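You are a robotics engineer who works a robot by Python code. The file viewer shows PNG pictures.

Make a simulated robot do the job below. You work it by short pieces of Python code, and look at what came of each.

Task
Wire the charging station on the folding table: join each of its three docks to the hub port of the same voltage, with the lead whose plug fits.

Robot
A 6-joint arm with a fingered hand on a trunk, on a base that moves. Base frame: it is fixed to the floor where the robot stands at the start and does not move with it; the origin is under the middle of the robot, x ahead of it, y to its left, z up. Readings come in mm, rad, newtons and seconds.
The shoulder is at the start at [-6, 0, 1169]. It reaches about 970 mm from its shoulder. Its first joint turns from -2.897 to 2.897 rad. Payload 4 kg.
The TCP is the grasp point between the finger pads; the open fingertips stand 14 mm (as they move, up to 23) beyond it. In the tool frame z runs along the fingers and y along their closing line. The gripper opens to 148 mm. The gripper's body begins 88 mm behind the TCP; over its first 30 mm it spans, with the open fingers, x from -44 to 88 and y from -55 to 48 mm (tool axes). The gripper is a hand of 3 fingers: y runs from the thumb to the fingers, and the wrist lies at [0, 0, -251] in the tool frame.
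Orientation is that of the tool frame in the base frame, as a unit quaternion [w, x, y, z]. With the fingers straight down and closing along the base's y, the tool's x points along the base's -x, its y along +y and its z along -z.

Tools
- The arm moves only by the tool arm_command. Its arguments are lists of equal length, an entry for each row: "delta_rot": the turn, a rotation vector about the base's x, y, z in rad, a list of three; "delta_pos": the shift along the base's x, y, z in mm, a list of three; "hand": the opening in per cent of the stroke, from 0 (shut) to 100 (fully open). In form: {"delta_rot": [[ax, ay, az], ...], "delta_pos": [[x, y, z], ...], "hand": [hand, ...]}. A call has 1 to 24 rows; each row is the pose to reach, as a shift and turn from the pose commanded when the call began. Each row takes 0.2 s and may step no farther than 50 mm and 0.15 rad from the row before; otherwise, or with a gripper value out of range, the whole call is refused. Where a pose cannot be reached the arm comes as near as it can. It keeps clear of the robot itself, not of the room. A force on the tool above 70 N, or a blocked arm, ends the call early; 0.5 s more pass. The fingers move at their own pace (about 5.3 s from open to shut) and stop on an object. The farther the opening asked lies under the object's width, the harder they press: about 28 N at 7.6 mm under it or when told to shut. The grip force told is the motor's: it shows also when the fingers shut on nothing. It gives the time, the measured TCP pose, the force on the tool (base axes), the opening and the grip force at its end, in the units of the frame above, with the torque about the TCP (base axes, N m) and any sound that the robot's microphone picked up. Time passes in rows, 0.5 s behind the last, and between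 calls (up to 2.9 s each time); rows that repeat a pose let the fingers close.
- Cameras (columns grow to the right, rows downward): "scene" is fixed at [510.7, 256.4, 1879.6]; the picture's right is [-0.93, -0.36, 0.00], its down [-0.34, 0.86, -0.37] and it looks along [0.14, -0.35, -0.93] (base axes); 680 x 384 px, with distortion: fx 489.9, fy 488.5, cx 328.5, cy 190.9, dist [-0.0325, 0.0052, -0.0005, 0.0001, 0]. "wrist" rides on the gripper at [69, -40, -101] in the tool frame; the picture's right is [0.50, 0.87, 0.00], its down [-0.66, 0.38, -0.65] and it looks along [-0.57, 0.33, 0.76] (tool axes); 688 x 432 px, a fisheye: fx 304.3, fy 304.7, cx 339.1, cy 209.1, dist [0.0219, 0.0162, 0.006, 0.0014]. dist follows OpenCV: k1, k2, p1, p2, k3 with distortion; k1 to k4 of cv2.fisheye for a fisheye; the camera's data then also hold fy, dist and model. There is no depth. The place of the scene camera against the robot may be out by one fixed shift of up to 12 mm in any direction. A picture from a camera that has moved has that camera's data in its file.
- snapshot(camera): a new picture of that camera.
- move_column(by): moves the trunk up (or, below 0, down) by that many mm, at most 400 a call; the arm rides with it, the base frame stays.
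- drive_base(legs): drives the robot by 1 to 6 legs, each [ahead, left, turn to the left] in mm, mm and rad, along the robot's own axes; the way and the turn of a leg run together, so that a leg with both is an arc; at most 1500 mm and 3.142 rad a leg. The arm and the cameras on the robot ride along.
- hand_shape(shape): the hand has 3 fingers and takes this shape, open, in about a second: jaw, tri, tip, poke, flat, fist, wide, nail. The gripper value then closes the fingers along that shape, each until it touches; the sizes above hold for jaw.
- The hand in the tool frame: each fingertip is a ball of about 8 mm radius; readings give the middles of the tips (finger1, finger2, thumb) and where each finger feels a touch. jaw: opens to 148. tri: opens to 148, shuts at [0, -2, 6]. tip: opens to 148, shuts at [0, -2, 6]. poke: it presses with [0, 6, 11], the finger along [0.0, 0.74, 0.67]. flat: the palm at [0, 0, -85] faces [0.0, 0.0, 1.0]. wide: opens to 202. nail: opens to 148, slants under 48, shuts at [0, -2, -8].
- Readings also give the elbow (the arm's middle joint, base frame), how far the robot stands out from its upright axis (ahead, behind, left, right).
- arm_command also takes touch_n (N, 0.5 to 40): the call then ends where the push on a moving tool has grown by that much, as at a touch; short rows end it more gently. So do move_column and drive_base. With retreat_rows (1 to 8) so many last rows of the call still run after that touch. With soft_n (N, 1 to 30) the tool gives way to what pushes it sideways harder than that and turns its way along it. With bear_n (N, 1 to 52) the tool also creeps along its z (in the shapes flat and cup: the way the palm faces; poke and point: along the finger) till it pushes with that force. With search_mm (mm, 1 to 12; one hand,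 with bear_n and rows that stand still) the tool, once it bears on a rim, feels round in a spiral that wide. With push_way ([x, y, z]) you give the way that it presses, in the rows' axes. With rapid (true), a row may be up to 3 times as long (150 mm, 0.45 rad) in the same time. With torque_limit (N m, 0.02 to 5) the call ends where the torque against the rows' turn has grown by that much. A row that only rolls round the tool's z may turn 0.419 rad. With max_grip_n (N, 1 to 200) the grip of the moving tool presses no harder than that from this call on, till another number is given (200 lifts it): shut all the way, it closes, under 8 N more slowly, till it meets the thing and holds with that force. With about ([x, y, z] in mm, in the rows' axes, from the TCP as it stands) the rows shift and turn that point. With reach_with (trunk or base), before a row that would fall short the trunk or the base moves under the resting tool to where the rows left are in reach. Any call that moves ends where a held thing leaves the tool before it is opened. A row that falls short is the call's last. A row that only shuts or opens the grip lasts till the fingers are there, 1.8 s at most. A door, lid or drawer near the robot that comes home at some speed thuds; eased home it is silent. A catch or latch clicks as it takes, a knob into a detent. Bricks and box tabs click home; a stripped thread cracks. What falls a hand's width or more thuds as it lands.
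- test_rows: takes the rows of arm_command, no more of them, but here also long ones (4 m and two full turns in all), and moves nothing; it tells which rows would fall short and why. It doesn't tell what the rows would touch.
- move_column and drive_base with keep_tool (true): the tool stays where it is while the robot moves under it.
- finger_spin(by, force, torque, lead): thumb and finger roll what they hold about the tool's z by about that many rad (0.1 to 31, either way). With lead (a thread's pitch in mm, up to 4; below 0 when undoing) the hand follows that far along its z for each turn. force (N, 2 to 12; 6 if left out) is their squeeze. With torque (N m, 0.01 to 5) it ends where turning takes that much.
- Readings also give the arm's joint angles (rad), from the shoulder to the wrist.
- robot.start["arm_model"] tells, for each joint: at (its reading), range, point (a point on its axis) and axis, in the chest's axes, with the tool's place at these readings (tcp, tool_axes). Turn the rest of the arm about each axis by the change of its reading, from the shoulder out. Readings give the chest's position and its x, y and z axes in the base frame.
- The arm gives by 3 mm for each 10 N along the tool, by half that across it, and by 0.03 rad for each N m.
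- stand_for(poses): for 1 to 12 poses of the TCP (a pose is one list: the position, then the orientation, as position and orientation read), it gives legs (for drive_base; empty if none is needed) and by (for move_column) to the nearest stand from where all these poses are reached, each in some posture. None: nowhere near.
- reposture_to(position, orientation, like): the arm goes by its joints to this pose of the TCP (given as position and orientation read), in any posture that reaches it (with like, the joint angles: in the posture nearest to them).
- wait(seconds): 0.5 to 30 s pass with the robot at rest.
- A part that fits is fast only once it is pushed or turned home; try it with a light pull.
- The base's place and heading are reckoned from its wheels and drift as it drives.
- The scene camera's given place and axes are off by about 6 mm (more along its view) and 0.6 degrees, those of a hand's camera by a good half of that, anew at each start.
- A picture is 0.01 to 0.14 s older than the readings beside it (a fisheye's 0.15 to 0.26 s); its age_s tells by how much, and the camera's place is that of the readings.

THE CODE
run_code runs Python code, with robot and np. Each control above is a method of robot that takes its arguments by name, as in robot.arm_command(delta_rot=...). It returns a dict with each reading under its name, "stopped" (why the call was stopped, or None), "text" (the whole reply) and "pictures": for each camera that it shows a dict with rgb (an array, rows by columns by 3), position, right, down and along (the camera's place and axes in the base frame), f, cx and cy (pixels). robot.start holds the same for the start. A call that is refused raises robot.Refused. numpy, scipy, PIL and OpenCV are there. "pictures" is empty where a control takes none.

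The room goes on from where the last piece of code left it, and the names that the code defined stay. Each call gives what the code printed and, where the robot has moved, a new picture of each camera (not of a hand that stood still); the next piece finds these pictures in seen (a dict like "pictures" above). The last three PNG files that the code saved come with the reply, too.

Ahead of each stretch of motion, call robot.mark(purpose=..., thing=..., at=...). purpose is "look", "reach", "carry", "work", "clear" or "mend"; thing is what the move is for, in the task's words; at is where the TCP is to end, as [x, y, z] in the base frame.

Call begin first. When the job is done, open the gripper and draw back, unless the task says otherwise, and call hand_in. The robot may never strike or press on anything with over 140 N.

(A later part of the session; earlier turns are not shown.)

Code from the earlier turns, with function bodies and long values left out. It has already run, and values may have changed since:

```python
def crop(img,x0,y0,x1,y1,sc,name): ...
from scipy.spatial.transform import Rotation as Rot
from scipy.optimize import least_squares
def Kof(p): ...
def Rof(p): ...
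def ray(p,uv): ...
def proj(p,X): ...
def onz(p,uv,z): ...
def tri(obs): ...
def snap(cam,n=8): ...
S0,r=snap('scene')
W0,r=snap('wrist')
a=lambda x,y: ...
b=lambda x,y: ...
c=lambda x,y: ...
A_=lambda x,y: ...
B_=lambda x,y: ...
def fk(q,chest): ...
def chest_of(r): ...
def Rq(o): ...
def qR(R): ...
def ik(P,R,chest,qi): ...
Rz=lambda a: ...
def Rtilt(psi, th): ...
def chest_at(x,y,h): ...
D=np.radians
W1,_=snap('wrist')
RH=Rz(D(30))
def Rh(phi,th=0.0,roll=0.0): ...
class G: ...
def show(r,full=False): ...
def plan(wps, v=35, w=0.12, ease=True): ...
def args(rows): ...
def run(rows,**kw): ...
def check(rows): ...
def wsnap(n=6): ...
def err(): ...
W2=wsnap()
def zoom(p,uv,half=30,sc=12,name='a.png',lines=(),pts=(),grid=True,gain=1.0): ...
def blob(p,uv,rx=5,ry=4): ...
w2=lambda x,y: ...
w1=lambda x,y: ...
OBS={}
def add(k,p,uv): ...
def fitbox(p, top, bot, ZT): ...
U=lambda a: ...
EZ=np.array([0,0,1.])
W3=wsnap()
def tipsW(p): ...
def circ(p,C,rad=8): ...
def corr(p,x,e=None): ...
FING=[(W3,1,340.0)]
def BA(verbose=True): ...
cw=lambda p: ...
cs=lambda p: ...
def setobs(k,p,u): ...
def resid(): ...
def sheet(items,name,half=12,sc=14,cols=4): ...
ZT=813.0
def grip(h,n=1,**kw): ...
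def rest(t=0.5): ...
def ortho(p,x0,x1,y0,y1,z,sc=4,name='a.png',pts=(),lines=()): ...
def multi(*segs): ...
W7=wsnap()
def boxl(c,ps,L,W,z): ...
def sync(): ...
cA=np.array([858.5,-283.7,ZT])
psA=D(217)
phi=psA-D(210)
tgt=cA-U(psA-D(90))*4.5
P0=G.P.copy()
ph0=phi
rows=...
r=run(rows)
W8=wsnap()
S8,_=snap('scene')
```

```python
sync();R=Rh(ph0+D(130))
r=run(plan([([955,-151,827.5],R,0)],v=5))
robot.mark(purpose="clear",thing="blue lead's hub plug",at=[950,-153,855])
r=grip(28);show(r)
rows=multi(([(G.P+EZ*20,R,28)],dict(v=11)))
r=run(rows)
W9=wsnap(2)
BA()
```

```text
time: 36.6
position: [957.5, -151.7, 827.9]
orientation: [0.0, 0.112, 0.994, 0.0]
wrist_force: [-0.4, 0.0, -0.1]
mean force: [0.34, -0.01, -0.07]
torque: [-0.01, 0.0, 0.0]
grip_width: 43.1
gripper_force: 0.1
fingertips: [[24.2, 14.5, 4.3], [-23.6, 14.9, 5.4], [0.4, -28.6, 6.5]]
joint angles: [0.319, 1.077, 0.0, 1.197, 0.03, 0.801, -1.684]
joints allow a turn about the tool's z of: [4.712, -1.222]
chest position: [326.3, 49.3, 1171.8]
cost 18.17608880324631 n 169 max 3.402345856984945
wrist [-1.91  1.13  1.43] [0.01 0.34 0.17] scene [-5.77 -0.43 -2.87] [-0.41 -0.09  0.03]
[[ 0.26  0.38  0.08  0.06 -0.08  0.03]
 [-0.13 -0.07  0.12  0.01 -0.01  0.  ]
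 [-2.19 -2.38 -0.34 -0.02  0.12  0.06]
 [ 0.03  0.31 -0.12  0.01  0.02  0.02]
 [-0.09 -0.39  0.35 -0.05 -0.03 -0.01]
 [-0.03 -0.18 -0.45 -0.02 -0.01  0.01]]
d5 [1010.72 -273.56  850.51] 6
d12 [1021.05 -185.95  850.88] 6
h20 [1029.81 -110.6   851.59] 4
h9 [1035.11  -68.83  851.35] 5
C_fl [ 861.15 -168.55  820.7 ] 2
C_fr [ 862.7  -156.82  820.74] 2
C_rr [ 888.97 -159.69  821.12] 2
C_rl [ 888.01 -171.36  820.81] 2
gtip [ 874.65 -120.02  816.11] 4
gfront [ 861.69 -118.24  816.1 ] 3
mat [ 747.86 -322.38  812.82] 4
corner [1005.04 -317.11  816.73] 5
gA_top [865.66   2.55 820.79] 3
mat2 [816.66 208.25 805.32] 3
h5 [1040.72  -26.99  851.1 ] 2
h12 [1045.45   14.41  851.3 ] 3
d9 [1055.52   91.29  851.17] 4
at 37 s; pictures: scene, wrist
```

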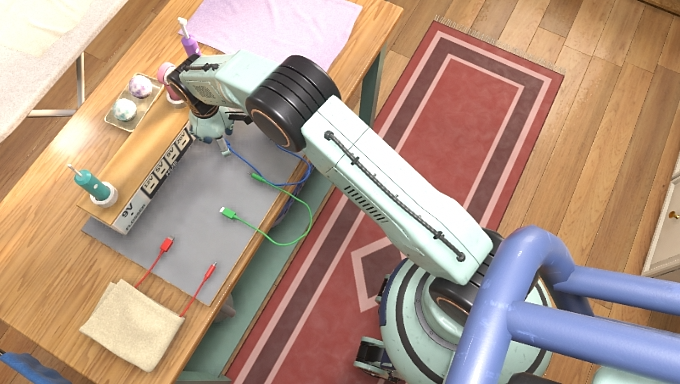

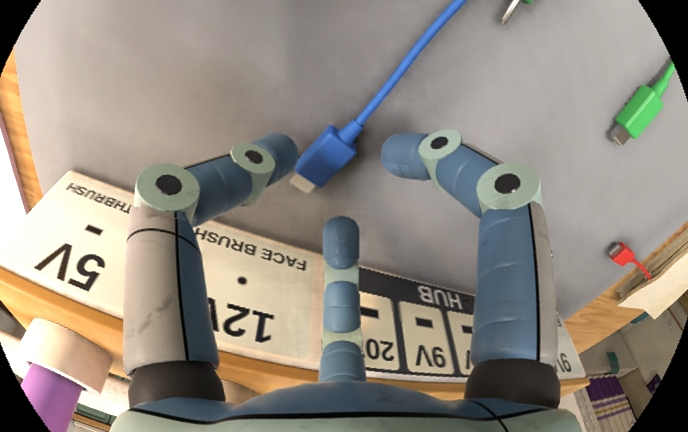

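```python
PS=D(-7.0)
q=onz(cw(W7),np.array([(276,39),(279,64),(219,79),(215,57)]),ZT+9.2);d=q[0]+q[1]-q[2]-q[3];print(q.mean(0),np.degrees(np.arctan2(d[1],d[0])))
cC=np.array([*q.mean(0)[:2],ZT]);psC=np.arctan2(d[1],d[0])
TH=D(50)
def tcp_for(pinch,R,rr): return np.array(pinch)-R@RH@np.array([-rr/2,0,6.])
def hpct(rr): return (2*rr-16)/148*100
def jpath(Pw,R1,h1,qi,n):
    ch=chest_of(G.r);qa,_=ik(G.P,G.R,ch,G.r['joint angles']);qb,e=ik(np.array(Pw[-1]),R1,ch,qi);print(qa,qb,e)
    from scipy.interpolate import PchipInterpolator as PI
    Pf=PI(np.linspace(0,1,len(Pw)+1),np.array([G.P]+list(Pw)));rows=[];q=qa.copy()
    for t in np.linspace(0,1,n+1)[1:]:
        q[4:]=qa[4:]+(qb[4:]-qa[4:])*t
        def f(x):
            qq=q.copy();qq[[0,1,3]]=x;return fk(qq,ch)[0]-Pf(t)
        q[[0,1,3]]=least_squares(f,q[[0,1,3]]).x
        rows.append((Pf(t),Rot.from_matrix(fk(q,ch)[1]).as_matrix(),G.h+(h1-G.h)*t))
    rows[-1]=(np.array(Pw[-1]),R1,h1)
    Rs=[G.R]+[x[1] for x in rows];print('max step',max(Rot.from_matrix(Rs[i+1]@Rs[i].T).magnitude() for i in range(n)))
    return rows
R1=Rh(psC,TH);P1=tcp_for(cC-U(psC)*9+EZ*35,R1,22)
rows=jpath([np.array([925,-168,868]),np.array([885,-198,870]),P1],R1,hpct(22),[.45,.9,0,2.2,0,-1,1.05],24)
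print(check(rows))
print(robot.test_rows(**args(rows))['text'])
```

```text
[ 861.13 -222.08  822.2 ] -26.478050860470287
[ 0.32  1.04  0.    1.21  0.03  0.83 -1.68] [ 0.5   0.87  0.    2.17 -0.06 -0.83  1.09] 4.2693736343090334e-07
max step 0.12596055092269784
[[ 0.32  1.01  1.28  0.02  0.76 -1.57  0.  ]
 [ 0.33  0.97  1.34  0.02  0.69 -1.45  0.  ]
 [ 0.33  0.94  1.41  0.02  0.62 -1.34  0.  ]
 [ 0.33  0.91  1.47  0.01  0.55 -1.22  0.  ]
 [ 0.34  0.89  1.52  0.01  0.48 -1.11  0.  ]
 [ 0.34  0.86  1.58  0.01  0.41 -0.99  0.  ]
 [ 0.35  0.84  1.63  0.    0.34 -0.87  0.  ]
 [ 0.35  0.83  1.68 -0.    0.27 -0.76  0.  ]
 [ 0.36  0.81  1.72 -0.01  0.21 -0.64  0.  ]
 [ 0.37  0.8   1.77 -0.01  0.14 -0.53  0.  ]
 [ 0.38  0.79  1.81 -0.01  0.07 -0.41  0.  ]
 [ 0.39  0.78  1.86  0.01 -0.   -0.33  0.  ]
 [ 0.4   0.77  1.9  -0.02 -0.07 -0.18  0.  ]
 [ 0.41  0.77  1.93 -0.03 -0.14 -0.06  0.  ]
 [ 0.42  0.77  1.97 -0.03 -0.21  0.05  0.  ]
 [ 0.43  0.77  2.   -0.03 -0.28  0.17  0.  ]
 [ 0.44  0.77  2.03 -0.04 -0.35  0.28  0.  ]
 [ 0.45  0.78  2.06 -0.04 -0.42  0.4   0.  ]
 [ 0.45  0.78  2.08 -0.04 -0.49  0.51  0.  ]
 [ 0.46  0.8   2.11 -0.05 -0.55  0.63  0.  ]
 [ 0.47  0.81  2.13 -0.05 -0.62  0.75  0.  ]
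 [ 0.48  0.83  2.14 -0.06 -0.69  0.86  0.  ]
 [ 0.49  0.84  2.16 -0.06 -0.76  0.98  0.  ]
 [ 0.5   0.87  2.17 -0.06 -0.83  1.09  0.  ]]
every row is in reach
fingertips at the last pose, as now bent (base frame): [[877.0, -229.0, 878.0], [841.0, -238.0, 846.0], [864.0, -194.0, 845.0]]
at 37 s; pictures: scene, wrist
```

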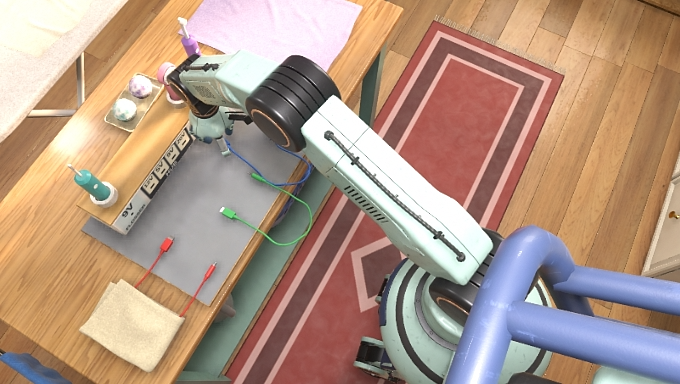

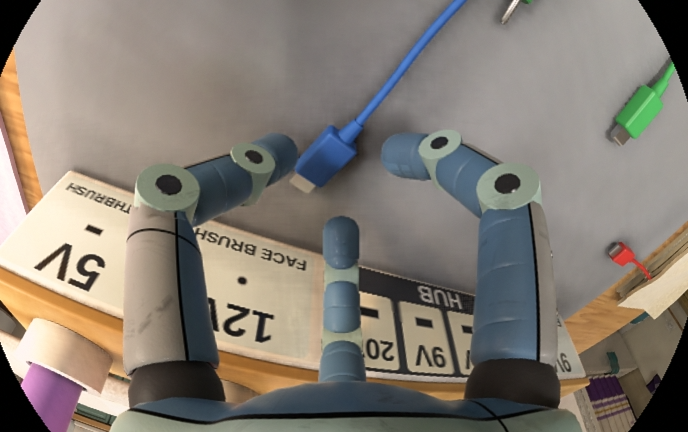

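```python
rows=jpath([np.array([925,-168,868]),np.array([885,-198,870]),P1],R1,hpct(22),[.45,.9,0,2.2,0,-1,1.05],23)
robot.mark(purpose="reach",thing="blue lead's dock plug",at=(P1-EZ*26).tolist())
r=run(rows);rest();show(G.r,True);err()
W10=wsnap()
o=ortho(cw(W10),815,905,-270,-170,ZT+9.2,10,'a.png',pts=tipsW(W10),lines=[boxl(cC,psC,26.5,12,ZT+9)])
```

```text
[ 0.32  1.04  0.    1.21  0.03  0.83 -1.68] [ 0.5   0.87  0.    2.17 -0.06 -0.83  1.09] 4.2693736343090334e-07
max step 0.13143529007093574
time: 42.8
position: [856.6, -217.9, 860.9]
orientation: [0.2, 0.906, 0.029, 0.372]
wrist_force: [0.0, -0.2, -0.6]
mean force: [-0.04, 0.16, -0.26]
torque: [0.03, 0.0, -0.05]
grip_width: 29.5
gripper_force: 0.1
shape: jaw
fingertips: [[18.8, 11.3, 6.3], [-18.4, 11.3, 6.0], [0.0, -21.9, 4.7]]
joint angles: [0.492, 0.864, 0.0, 2.171, -0.058, -0.826, 1.091]
elbow: [643.8, -96.8, 1367.3]
trunk travel left (down, up): [-317.0, 0.0]
robot x, y, heading: [361.7, 51.6, 0.003]
stands out: [526.0, 260.0, 337.0, 303.0]
chest position: [326.3, 49.3, 1171.8]
chest axes: [[0.9978, 0.0, -0.067], [0.0, 1.0, 0.0], [0.067, 0.0, 0.9978]]
err pos [1.31 1.27 0.62] rot deg [-0.05  0.06  0.11]
at 43 s; pictures: scene, wrist, a.png
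```

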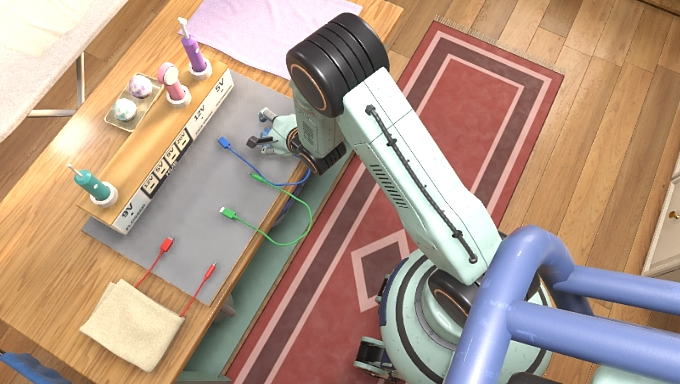

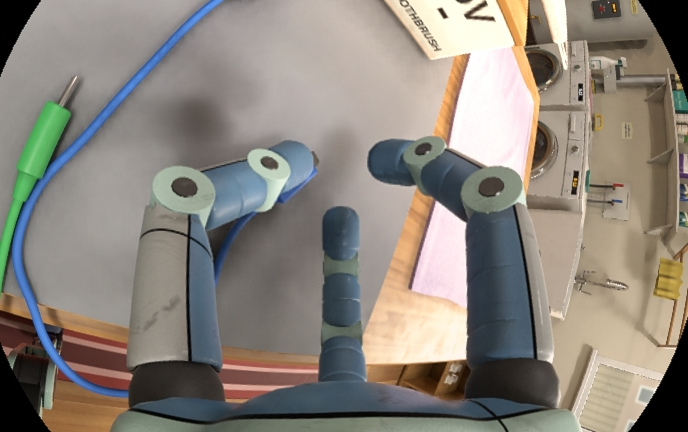

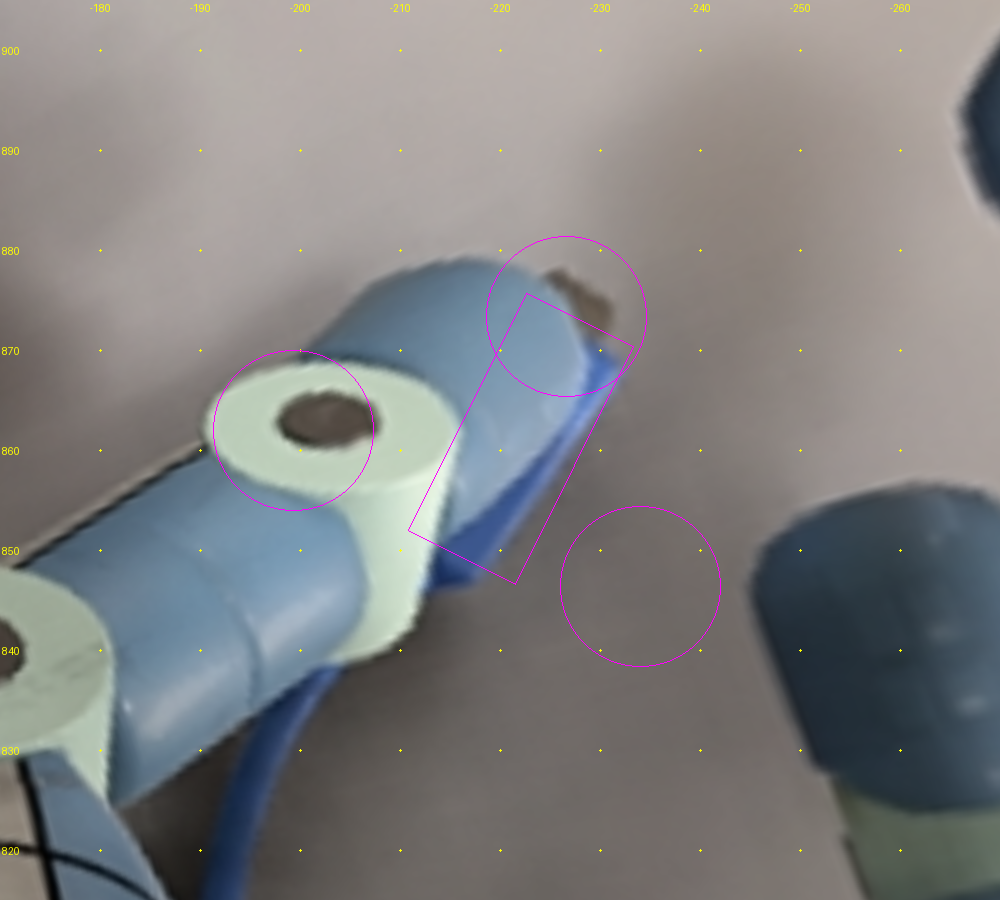

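```python
ZT=812.0; ZF=821.2   # fingertip middle height when on the mat
setobs('d5',W10,blob(W10,(444,15),7,7))
cC=np.array([860.8,-220.7,0]);psC=D(-34)
R1=Rh(psC,TH);Pf=tcp_for(cC-U(psC)*7.5+EZ*ZF,R1,14)-[.6,.6,0]
dz=(19-14)/2*np.sin(TH)
rows=plan([(Pf+EZ*(dz+12),R1,hpct(19)),(Pf+EZ*(dz+3),R1,hpct(19))],v=5)+[(Pf+EZ*(dz+z),R1,hpct(19)) for z in np.arange(1.5,-5,-1.5)]
rows=[(x[0],x[1],hpct(19)) for x in rows]
r=run(rows,touch_n=2.5);show(r)
W11=wsnap();print(tipsW(W11),Pf)
o=ortho(cw(W11),815,905,-270,-170,ZT+9.2,10,'a.png',pts=tipsW(W11),lines=[boxl(cC,psC,26.5,12,ZT+9)])
```

```text
STOPPED: stopped in row 11: the force on the tool changed by as much as was asked; the commanded pose now lies on the row's line, as far along as the tool got
time: 45.5
position: [855.1, -216.1, 833.3]
orientation: [0.226, 0.906, -0.03, 0.357]
wrist_force: [-0.9, 1.2, 2.3]
torque: [0.0, -0.01, 0.02]
grip_width: 21.4
gripper_force: 0.1
fingertips: [[16.5, 9.4, 6.6], [-16.1, 8.8, 5.0], [0.2, -17.5, 5.4]]
touch: [-, -, [-4.7, -19.8, 15.1]]
joint angles: [0.421, 0.941, 0.0, 2.138, 0.155, -0.867, 1.077]
joints allow a turn about the tool's z of: [1.92, -4.014]
chest position: [326.8, 49.4, 1170.7]
stopped in row 11: the force on the tool changed by as much as was asked; the commanded pose now lies on the row's line, as far along as the tool got
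[[ 869.52 -225.6   843.6 ]
 [ 844.4  -227.86  822.87]
 [ 862.44 -202.72  823.17]] [ 853.9  -217.05  830.42]
at 45 s; pictures: scene, wrist, a.png
```

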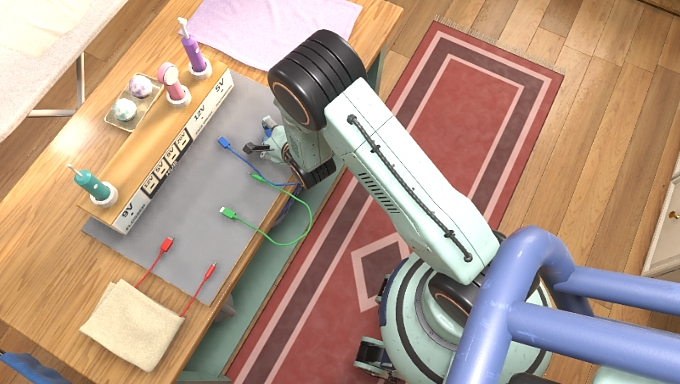

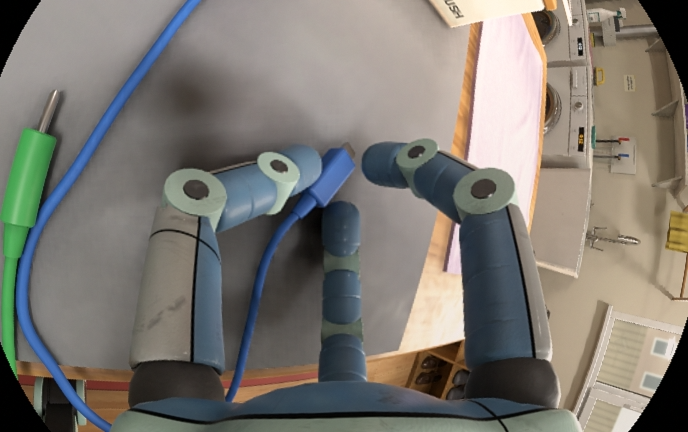

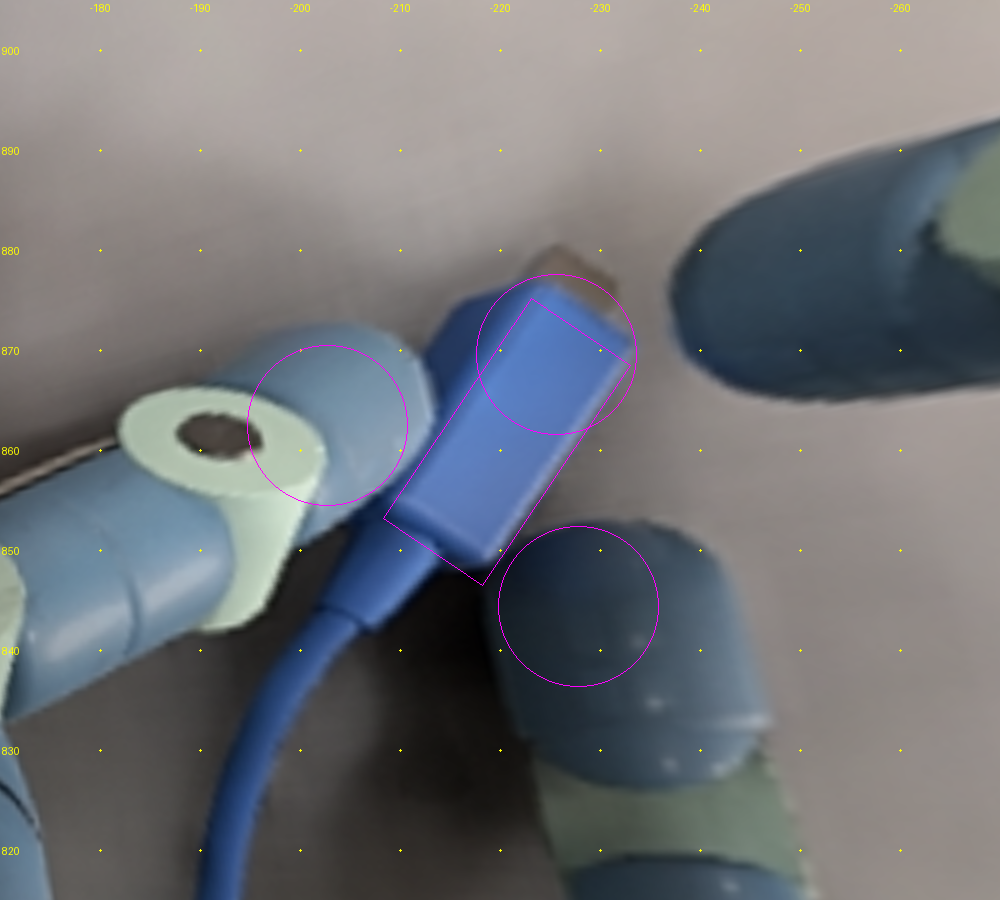

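```python
P=G.P.copy();R=G.R;f=U(psC)
rows=[(P+f*1.0-EZ*0.3,R,hpct(17)),(P+f*1.7-EZ*1.2,R,hpct(15)),(P+f*1.7-EZ*1.8,R,hpct(13)),(P+f*1.7-EZ*1.8,R,0),(P+f*1.7-EZ*1.8,R,0)]
r=run(rows,max_grip_n=15);rest();show(G.r)
W12=wsnap();print(tipsW(W12))
def touches(r):
    R=Rq(r['orientation']);P=np.array(r['position']);return [None if not isinstance(t,(list,tuple,np.ndarray)) else (P+R@np.array(t)).round(1) for t in r.get('touch',[])]
print(G.r.get('touch'));print(touches(G.r))
zoom(W12,(335,180),(70,65),8,'a.png')
```

```text
time: 47.2
position: [856.4, -217.3, 830.3]
orientation: [0.226, 0.906, -0.03, 0.357]
wrist_force: [0.0, -0.2, 0.3]
mean force: [-0.28, 0.13, 0.51]
torque: [0.0, 0.05, -0.05]
grip_width: 15.7
gripper_force: 12.6
fingertips: [[0.6, 1.4, -0.9], [-11.6, 7.9, 4.2], [-0.3, -12.9, 5.3]]
touch: [-, [-8.0, 3.5, 4.4], [-1.5, -8.0, 3.8]]
joint angles: [0.421, 0.948, 0.0, 2.129, 0.155, -0.866, 1.075]
chest position: [327.0, 49.3, 1170.7]
[[ 855.97 -218.1   831.82]
 [ 848.73 -227.43  823.01]
 [ 862.31 -208.06  821.69]]
[None, [-8.0, 3.5, 4.4], [-1.5, -8.0, 3.8]]
[None, array([ 852.5, -223.2,  823.5]), array([ 859.4, -211.9,  823.8])]
at 47 s; pictures: scene, wrist, a.png
```

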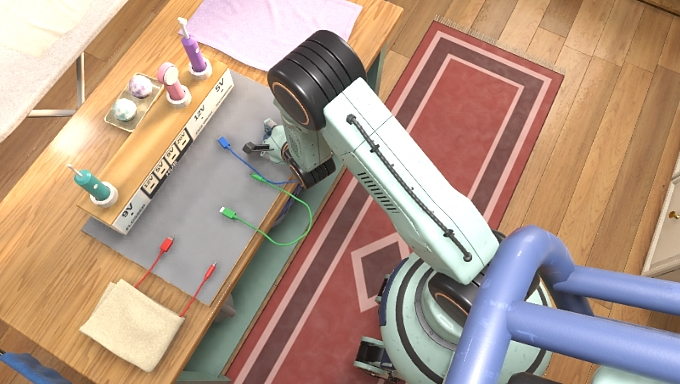

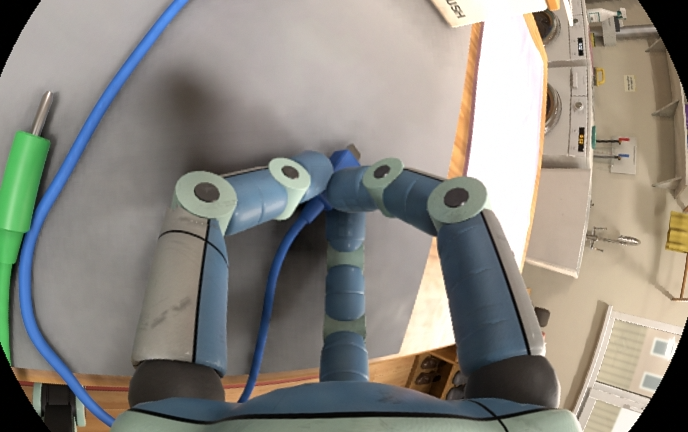

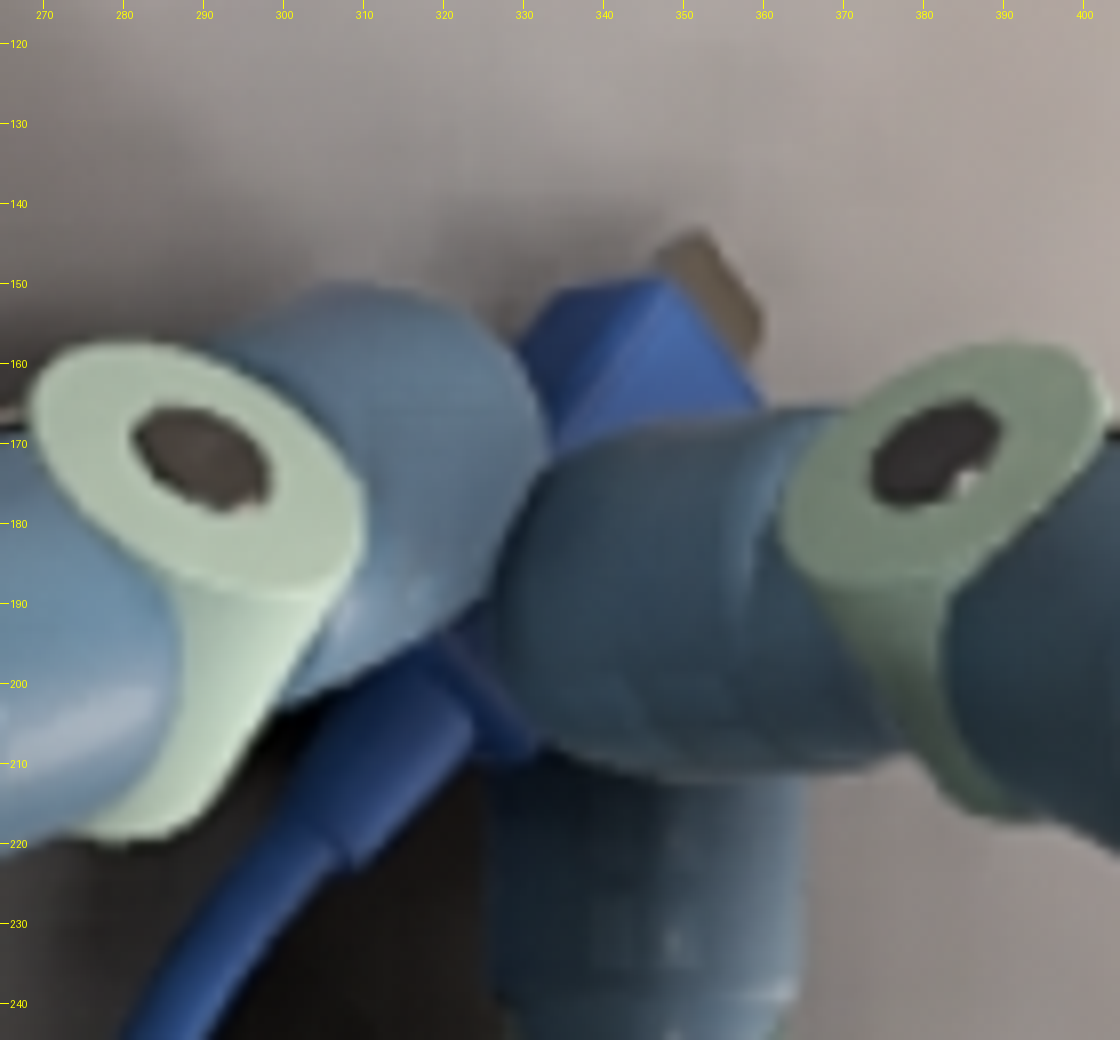

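```python
N=U(PS);T_=U(PS+np.pi/2)
P=G.P.copy();R=G.R
Rin=Rh(PS,TH)
Ppre=G.X['d5']-N*(30+18)+EZ*13
robot.mark(purpose="carry",thing="blue lead's dock plug",at=Ppre.tolist())
r=run([(P+EZ*z,R,0) for z in (4,10,18)]+[(P+EZ*25+N*8,R,0)]);show(r)
W13=wsnap(3);zoom(W13,(335,180),(70,65),8,'a.png')
ok=r.get('touch') and r['touch'][1] is not None and r['touch'][2] is not None and not r['stopped']
dif=np.abs(W13['fl'][140:165,335:362]/W13['fl'][140:165,335:362].sum(2,keepdims=True)-W12['fl'][140:165,335:362]/W12['fl'][140:165,335:362].sum(2,keepdims=True)).mean();print(dif)
if ok and dif<0.03:
    r=run(plan([(G.P+N*25+EZ*6-T_*10,Rh(psC+D(7),TH),0),(Ppre-N*15,Rin,0),(Ppre,Rin,0)],v=16));rest();show(G.r);err()
    W14=wsnap();zoom(W14,(345,160),(80,85),7,'b.png')
```

```text
time: 48.5
position: [864.0, -218.1, 856.1]
orientation: [0.227, 0.906, -0.032, 0.357]
wrist_force: [0.1, 0.4, 0.1]
torque: [0.0, 0.03, 0.01]
grip_width: 13.5
gripper_force: 14.7
fingertips: [[-1.7, 0.1, -1.8], [-11.6, 7.9, 4.2], [-0.3, -12.9, 5.3]]
touch: [[-4.0, -1.1, 5.4], [-7.7, 4.3, 4.3], [-2.1, -7.9, 4.4]]
joint angles: [0.417, 0.88, 0.0, 2.143, 0.169, -0.81, 1.063]
joints allow a turn about the tool's z of: [1.92, -4.014]
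chest position: [327.0, 49.2, 1170.7]
0.011324111713440785
time: 51.1
position: [960.7, -268.4, 862.4]
orientation: [0.136, 0.888, 0.178, 0.402]
wrist_force: [0.3, -0.3, 0.0]
mean force: [-0.54, 0.4, -0.14]
torque: [0.03, -0.01, 0.01]
grip_width: 13.7
gripper_force: 14.0
fingertips: [[-1.7, 0.1, -1.8], [-10.5, 6.9, 3.9], [-0.3, -12.9, 5.3]]
touch: [-, [-8.2, 1.8, 4.1], [-1.2, -7.7, 5.4]]
joint angles: [0.606, 0.979, 0.0, 1.721, -0.764, -0.578, 1.433]
chest position: [327.0, 49.3, 1170.7]
err pos [-2.38 -0.69 -1.11] rot deg [-0.05 -0.21 -0.34]
at 51 s; pictures: scene, wrist, a.png, b.png
```

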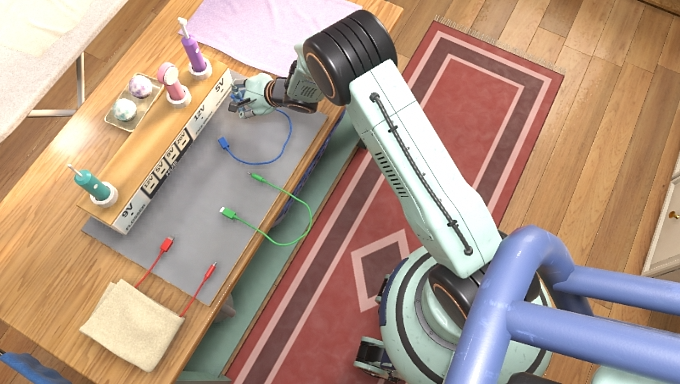

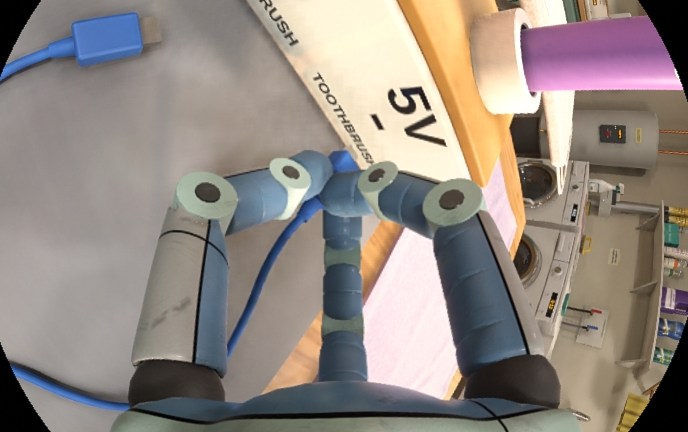

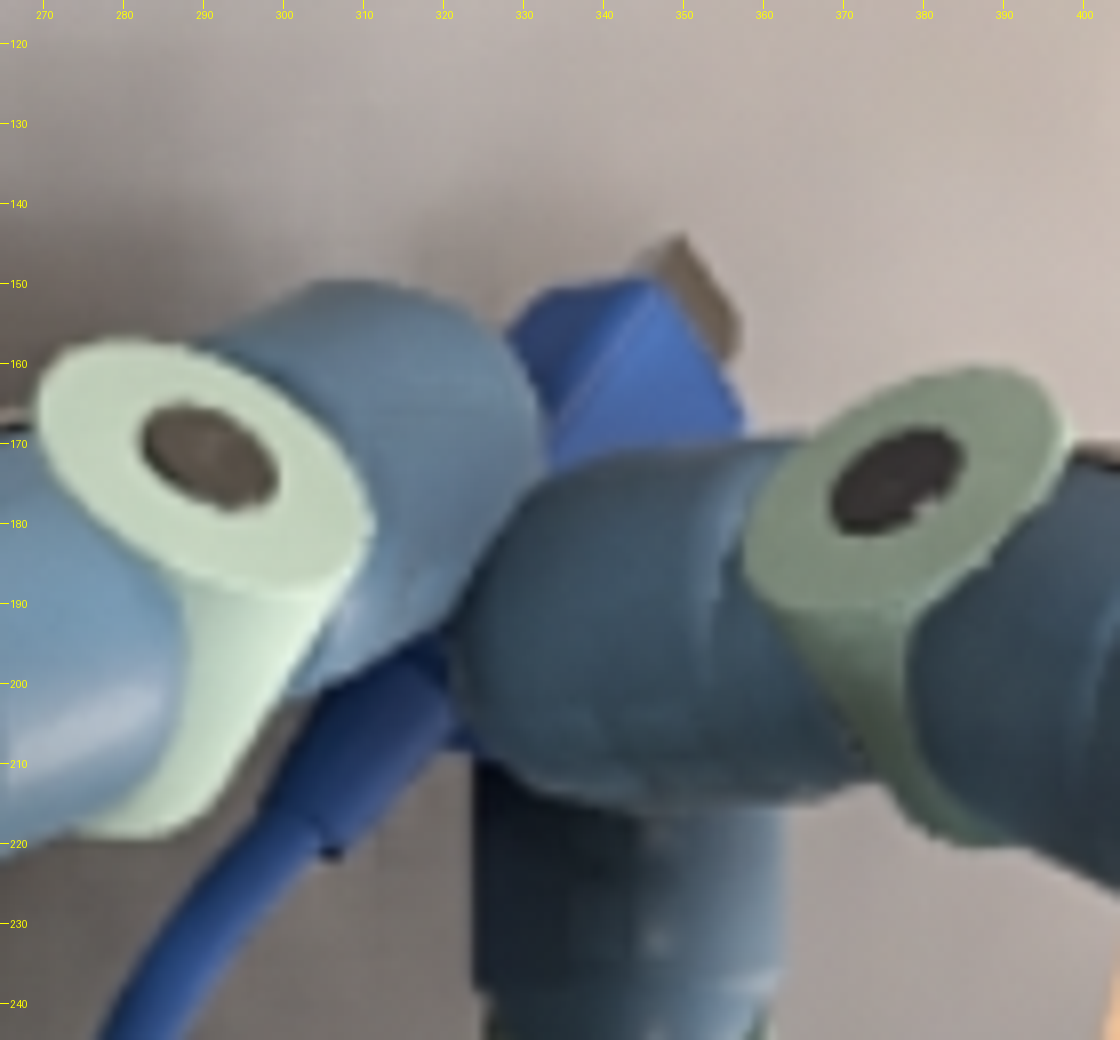

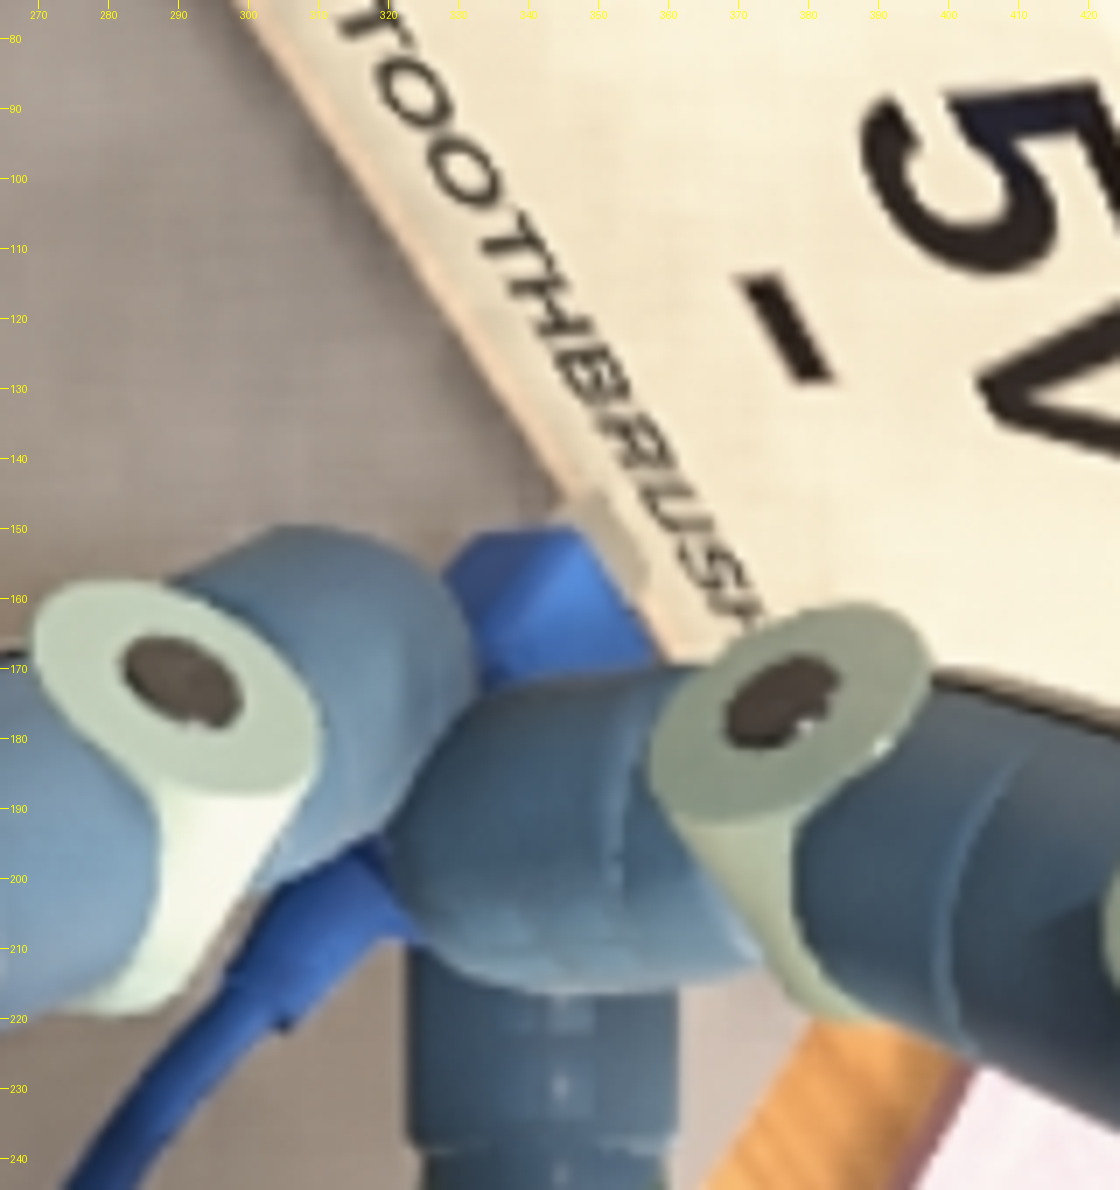

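```python
setobs('d5',W14,blob(W14,(376.7,121.4),9,10));print(OBS['d5'][-1][1],OBS['d5'][-2][1])
def onface(p,uv,X):
    d=ray(p,uv);return p['position']+d*((X-p['position'])@N/(d@N))[...,None]
q=onface(cw(W14),np.array([(369.3,113.8),(375.5,113.5),(384,128.8),(378,129.5)]),G.X['d5']);print((q-G.X['d5'])@np.array([N,T_,EZ]).T)
sheet([(W10,(75,77)),(W11,(56,91)),(W12,(49,93)),(W10,(431,59)),(W11,(451,27)),(W12,(451,29)),(W8,(503,30)),(W10,(444,15))],'a.png')
zoom(W11,(325,180),(42,48),12,'b.png');zoom(W7,(250,58),(58,32),12,'c.png')
```

```text
[376.81 121.51] [442.32  12.73]
[[-0.    4.1  -1.47]
 [-0.    3.83  2.61]
 [-0.   -6.12  2.65]
 [-0.   -6.31 -1.6 ]]
at 51 s; pictures: a.png, b.png, c.png
```

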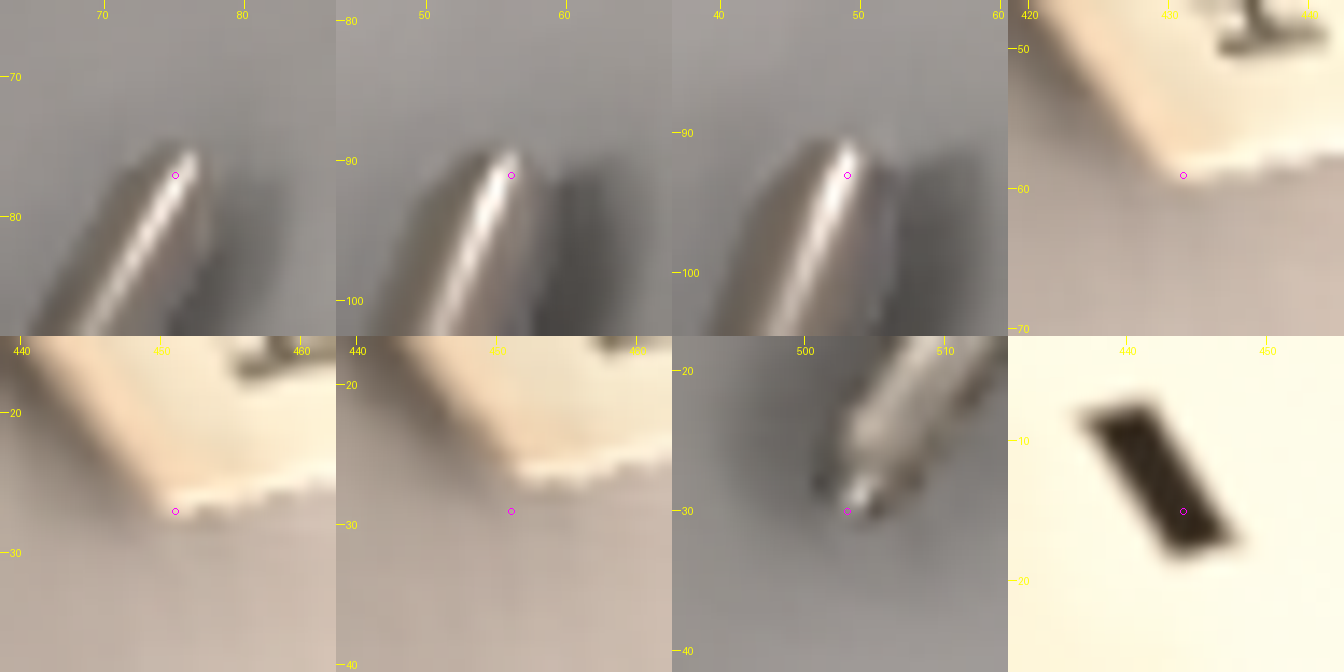

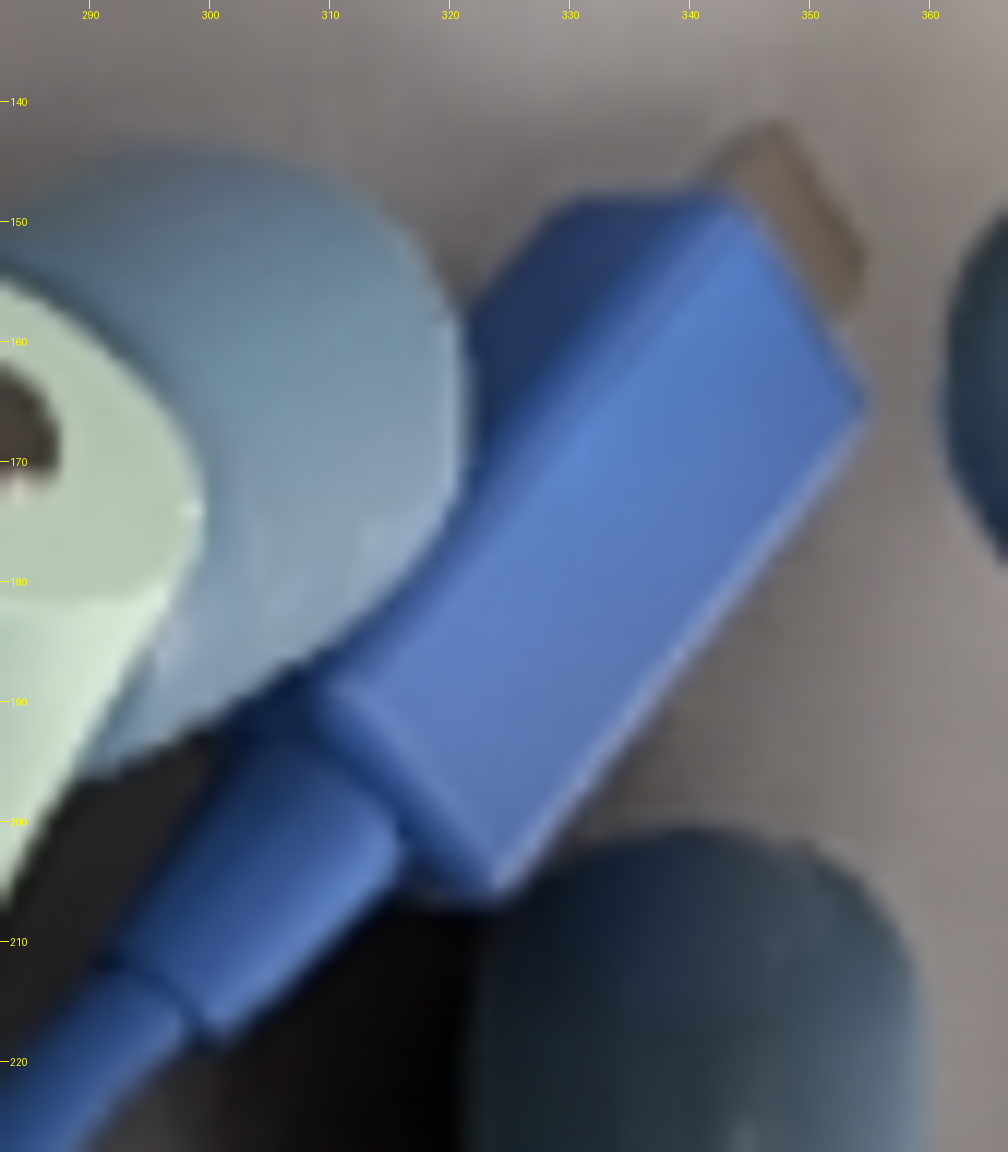

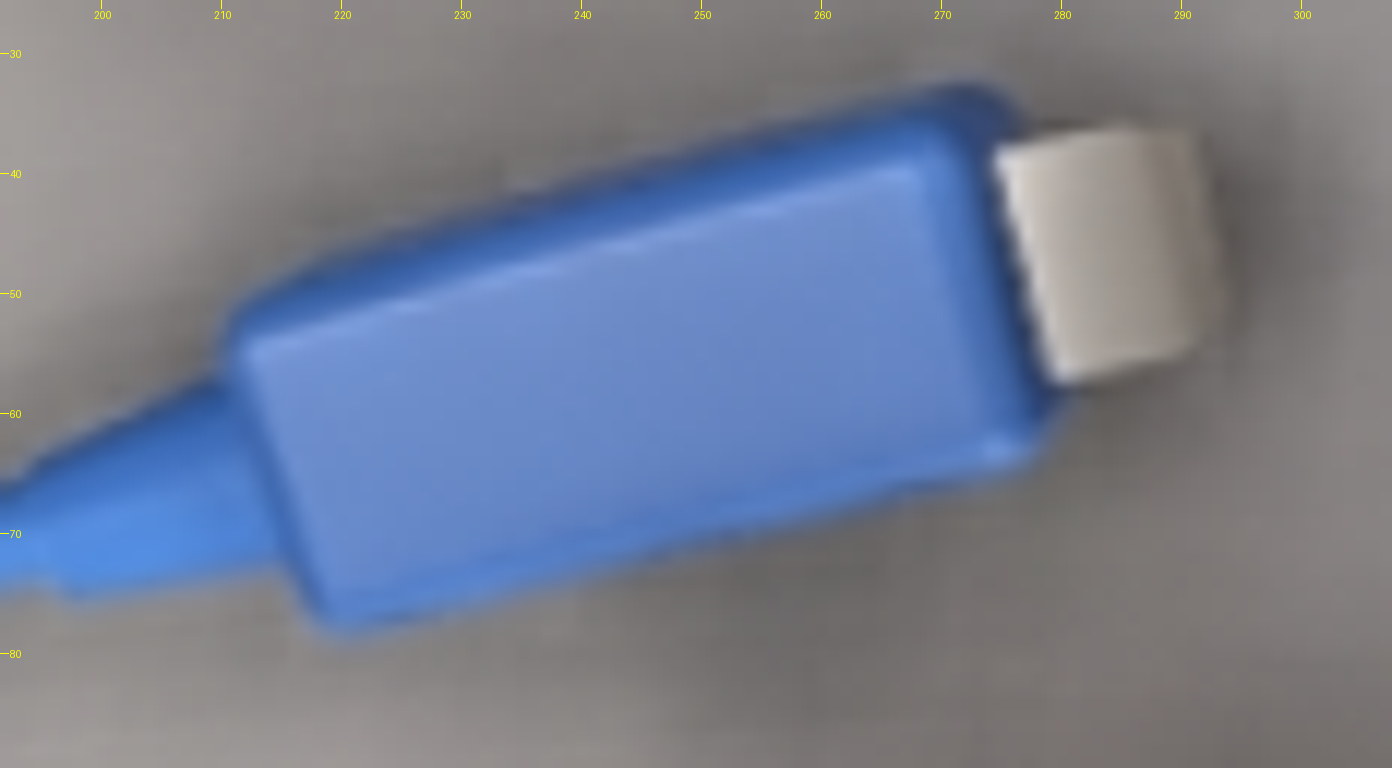

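```python
for p,u in [(W10,(75.7,75.7)),(W12,(48.8,91.3)),(W8,(503,29))]: setobs('g2tip',p,u)
setobs('corner',W10,(430.3,59));setobs('corner',W12,(451.7,26.7))
LOOSE=[W1,W2,W3]
SOCK=['d5','d12','h20','h9','h5','h12','d9']
def BA(verbose=True):
    keys=[k for k in OBS if len(OBS[k])>1];views=[]
    for k in keys:
        for p,u in OBS[k]:
            if p['model']=='fisheye' and not any(p is v for v in views): views.append(p)
    X0=np.array([tri(OBS[k])[0] for k in keys]);nv=len(views);si=[keys.index(k) for k in SOCK]
    allv=views+[S0]; per=[[(i,u) for i,k in enumerate(keys) for p,u in OBS[k] if p is v] for v in allv]
    def f(x):
        E=x[12:12+6*nv].reshape(-1,6);X=x[12+6*nv:].reshape(-1,3);res=[x[:3]/2.5,x[3:6]/D(.35),x[6:9]/10,x[9:12]/D(.6)]
        for j,v in enumerate(allv):
            q=corr(v,x[:6],E[j]) if j<nv else corr(v,x[6:12])
            res.append(((proj(q,X[[i for i,u in per[j]]])-np.array([u for i,u in per[j]]))/np.array([0.25 if keys[i] in SOCK else 0.7 for i,u in per[j]])[:,None]).ravel())
            if j<nv: res.append(E[j]/(np.array([6,6,2,D(.2),D(.2),D(.5)]) if v is W0 else np.array([.3,.3,.3,D(.08),D(.08),D(.08)])*(4 if any(v is l for l in LOOSE) else 1)))
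        for v,i,u in FING: res.append([(proj(corr(v,x[:6]),tipsW(v)[i])[0]-u)/1.0])
        S=X[si];res.append((S[:,2]-S[:,2].mean())/.1);d=S[-1]-S[0];n=np.array([d[1],-d[0],0])/np.linalg.norm(d);res.append((S-S.mean(0))@n/.1)
        return np.concatenate(res)
    o=least_squares(f,np.r_[np.zeros(12+6*nv),X0.ravel()],loss='soft_l1',x_scale='jac',max_nfev=40);x=o.x
    G.mw=x[:6];G.ms=x[6:12];G.X=dict(zip(keys,x[12+6*nv:].reshape(-1,3)))
    d=G.X['d9']-G.X['d5']
    print('cost',o.cost,'n',len(o.fun),'max',np.abs(o.fun).max(),'yaw',-np.degrees(np.arctan2(d[0],d[1])));print('wrist',x[:3],np.degrees(x[3:6]),'scene',x[6:9],np.degrees(x[9:12]))
    if verbose:
        E=x[12:12+6*nv].reshape(-1,6);print(np.c_[E[:,:3],np.degrees(E[:,3:])])
    for k in (keys if verbose else SOCK): print(k,G.X[k],len(OBS[k]))
BA()
# plug frame: origin at the middle of the body's front face, x forward, y left, z up
DIM={'C':dict(L=27,W=12,H=9.5,l=7.5,w=8.4,h=2.8),'A':dict(L=27,W=16,H=9.5,l=10,w=12,h=4.5)}
def wire(k):
    d=DIM[k];out=[]
    def box(x0,x1,w,h,w1=None,h1=None):
        w1=w1 or w;h1=h1 or h
        a_=np.array([[x0,w/2*i,h/2*j] for i,j in [(1,1),(-1,1),(-1,-1),(1,-1),(1,1)]]);b_=np.array([[x1,w1/2*i,h1/2*j] for i,j in [(1,1),(-1,1),(-1,-1),(1,-1),(1,1)]])
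        return [a_,b_]+[np.array([a_[i],b_[i]]) for i in range(4)]
    t=np.linspace(0,2*np.pi,24)
    return box(-d['L'],0,d['W'],d['H'])+box(0,d['l']-1.5,d['w'],d['h'])+box(d['l']-1.5,d['l'],d['w'],d['h'],d['w']-1.5,d['h']-1.5)+[np.c_[np.full(24,-d['L']-10),2.6*np.cos(t),2.6*np.sin(t)]]
def Rp(yaw,pitch=0,roll=0): return Rot.from_euler('ZYX',[yaw,pitch,roll]).as_matrix()
def fitpose(p,pts,x0,sig):
    M=np.array([m for m,u in pts],float);Uv=np.array([u for m,u in pts],float)
    f=lambda x:np.r_[((proj(p,x[:3]+M@Rp(*x[3:]).T)-Uv)/.5).ravel(),(x-x0)/sig]
    o=least_squares(f,x0);print('pose',o.x[:3],np.degrees(o.x[3:]),'res',(o.fun[:-6]*.5).round(1));return o.x
def wl(k,x): return [x[:3]+L@Rp(*x[3:]).T for L in wire(k)]
for zt in (811,812,813): print(fitbox(cw(W11),[(343,147),(355.3,165.3),(323.7,207),(309,188.5)],{0:(330,148)},zt),fitbox(cw(W7),[(270.5,37),(277,64.3),(218.5,79),(210,54)],{0:(274,32)},zt))
```

```text
cost 22.208410517303 n 215 max 1.967325584182991 yaw -7.307571016614637
wrist [-2.21  1.83  1.56] [0.29 0.16 0.34] scene [-5.99  0.28 -2.01] [-0.42 -0.15  0.27]
[[ 0.68  1.3  -0.2   0.02 -0.18  0.02]
 [-0.71 -0.23  0.66  0.18 -0.13  0.1 ]
 [-5.02 -1.79  0.83  0.12 -0.02  0.15]
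 [ 0.06  0.51 -0.14  0.02  0.02  0.  ]
 [-0.02 -0.44  0.2  -0.01 -0.02 -0.05]
 [ 0.16  0.    0.23 -0.02 -0.04  0.04]
 [-0.14  0.32  0.43  0.04  0.04  0.  ]
 [ 1.29 -0.6  -2.36  0.01 -0.11  0.22]
 [-0.23 -0.12  0.05 -0.04  0.01  0.  ]]
d5 [1010.74 -274.53  850.09] 8
d12 [1021.95 -186.9   850.07] 6
h20 [1031.67 -111.24  850.1 ] 4
h9 [1037.04  -69.26  850.09] 5
C_fl [ 862.85 -168.41  819.1 ] 2
C_fr [ 864.42 -156.69  819.21] 2
C_rr [ 890.57 -159.61  819.72] 2
C_rl [ 889.62 -171.22  819.39] 2
gtip [ 876.29 -119.99  814.68] 4
gfront [ 863.41 -118.2   814.66] 3
mat [ 748.22 -323.15  811.18] 4
corner [1006.94 -318.51  813.91] 7
gA_top [867.19   2.61 819.28] 3
mat2 [818.51 209.14 804.45] 3
h5 [1042.41  -27.48  850.08] 2
h12 [1047.73   14.13  850.08] 3
d9 [1057.59   90.8   850.08] 4
g2tip [ 868.68 -106.42  812.43] 3
(array([ 862.8 , -220.89,   -0.59,   26.88,   11.87,    9.45]), np.float64(0.3967492922637348)) (array([ 859.78, -220.31,   -0.47,   26.65,   11.83,   10.43]), np.float64(0.8376137107551642))
(array([ 862.68, -220.1 ,   -0.59,   26.64,   11.76,    9.37]), np.float64(0.39674927748123423)) (array([ 860.13, -220.32,   -0.47,   26.45,   11.74,   10.35]), np.float64(0.8376133322566659))
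(array([ 862.56, -219.31,   -0.59,   26.41,   11.66,    9.28]), np.float64(0.396749258643581)) (array([ 860.47, -220.34,   -0.47,   26.25,   11.65,   10.27]), np.float64(0.8376133897496914))
at 51 s; pictures: none, as the robot has not moved
```

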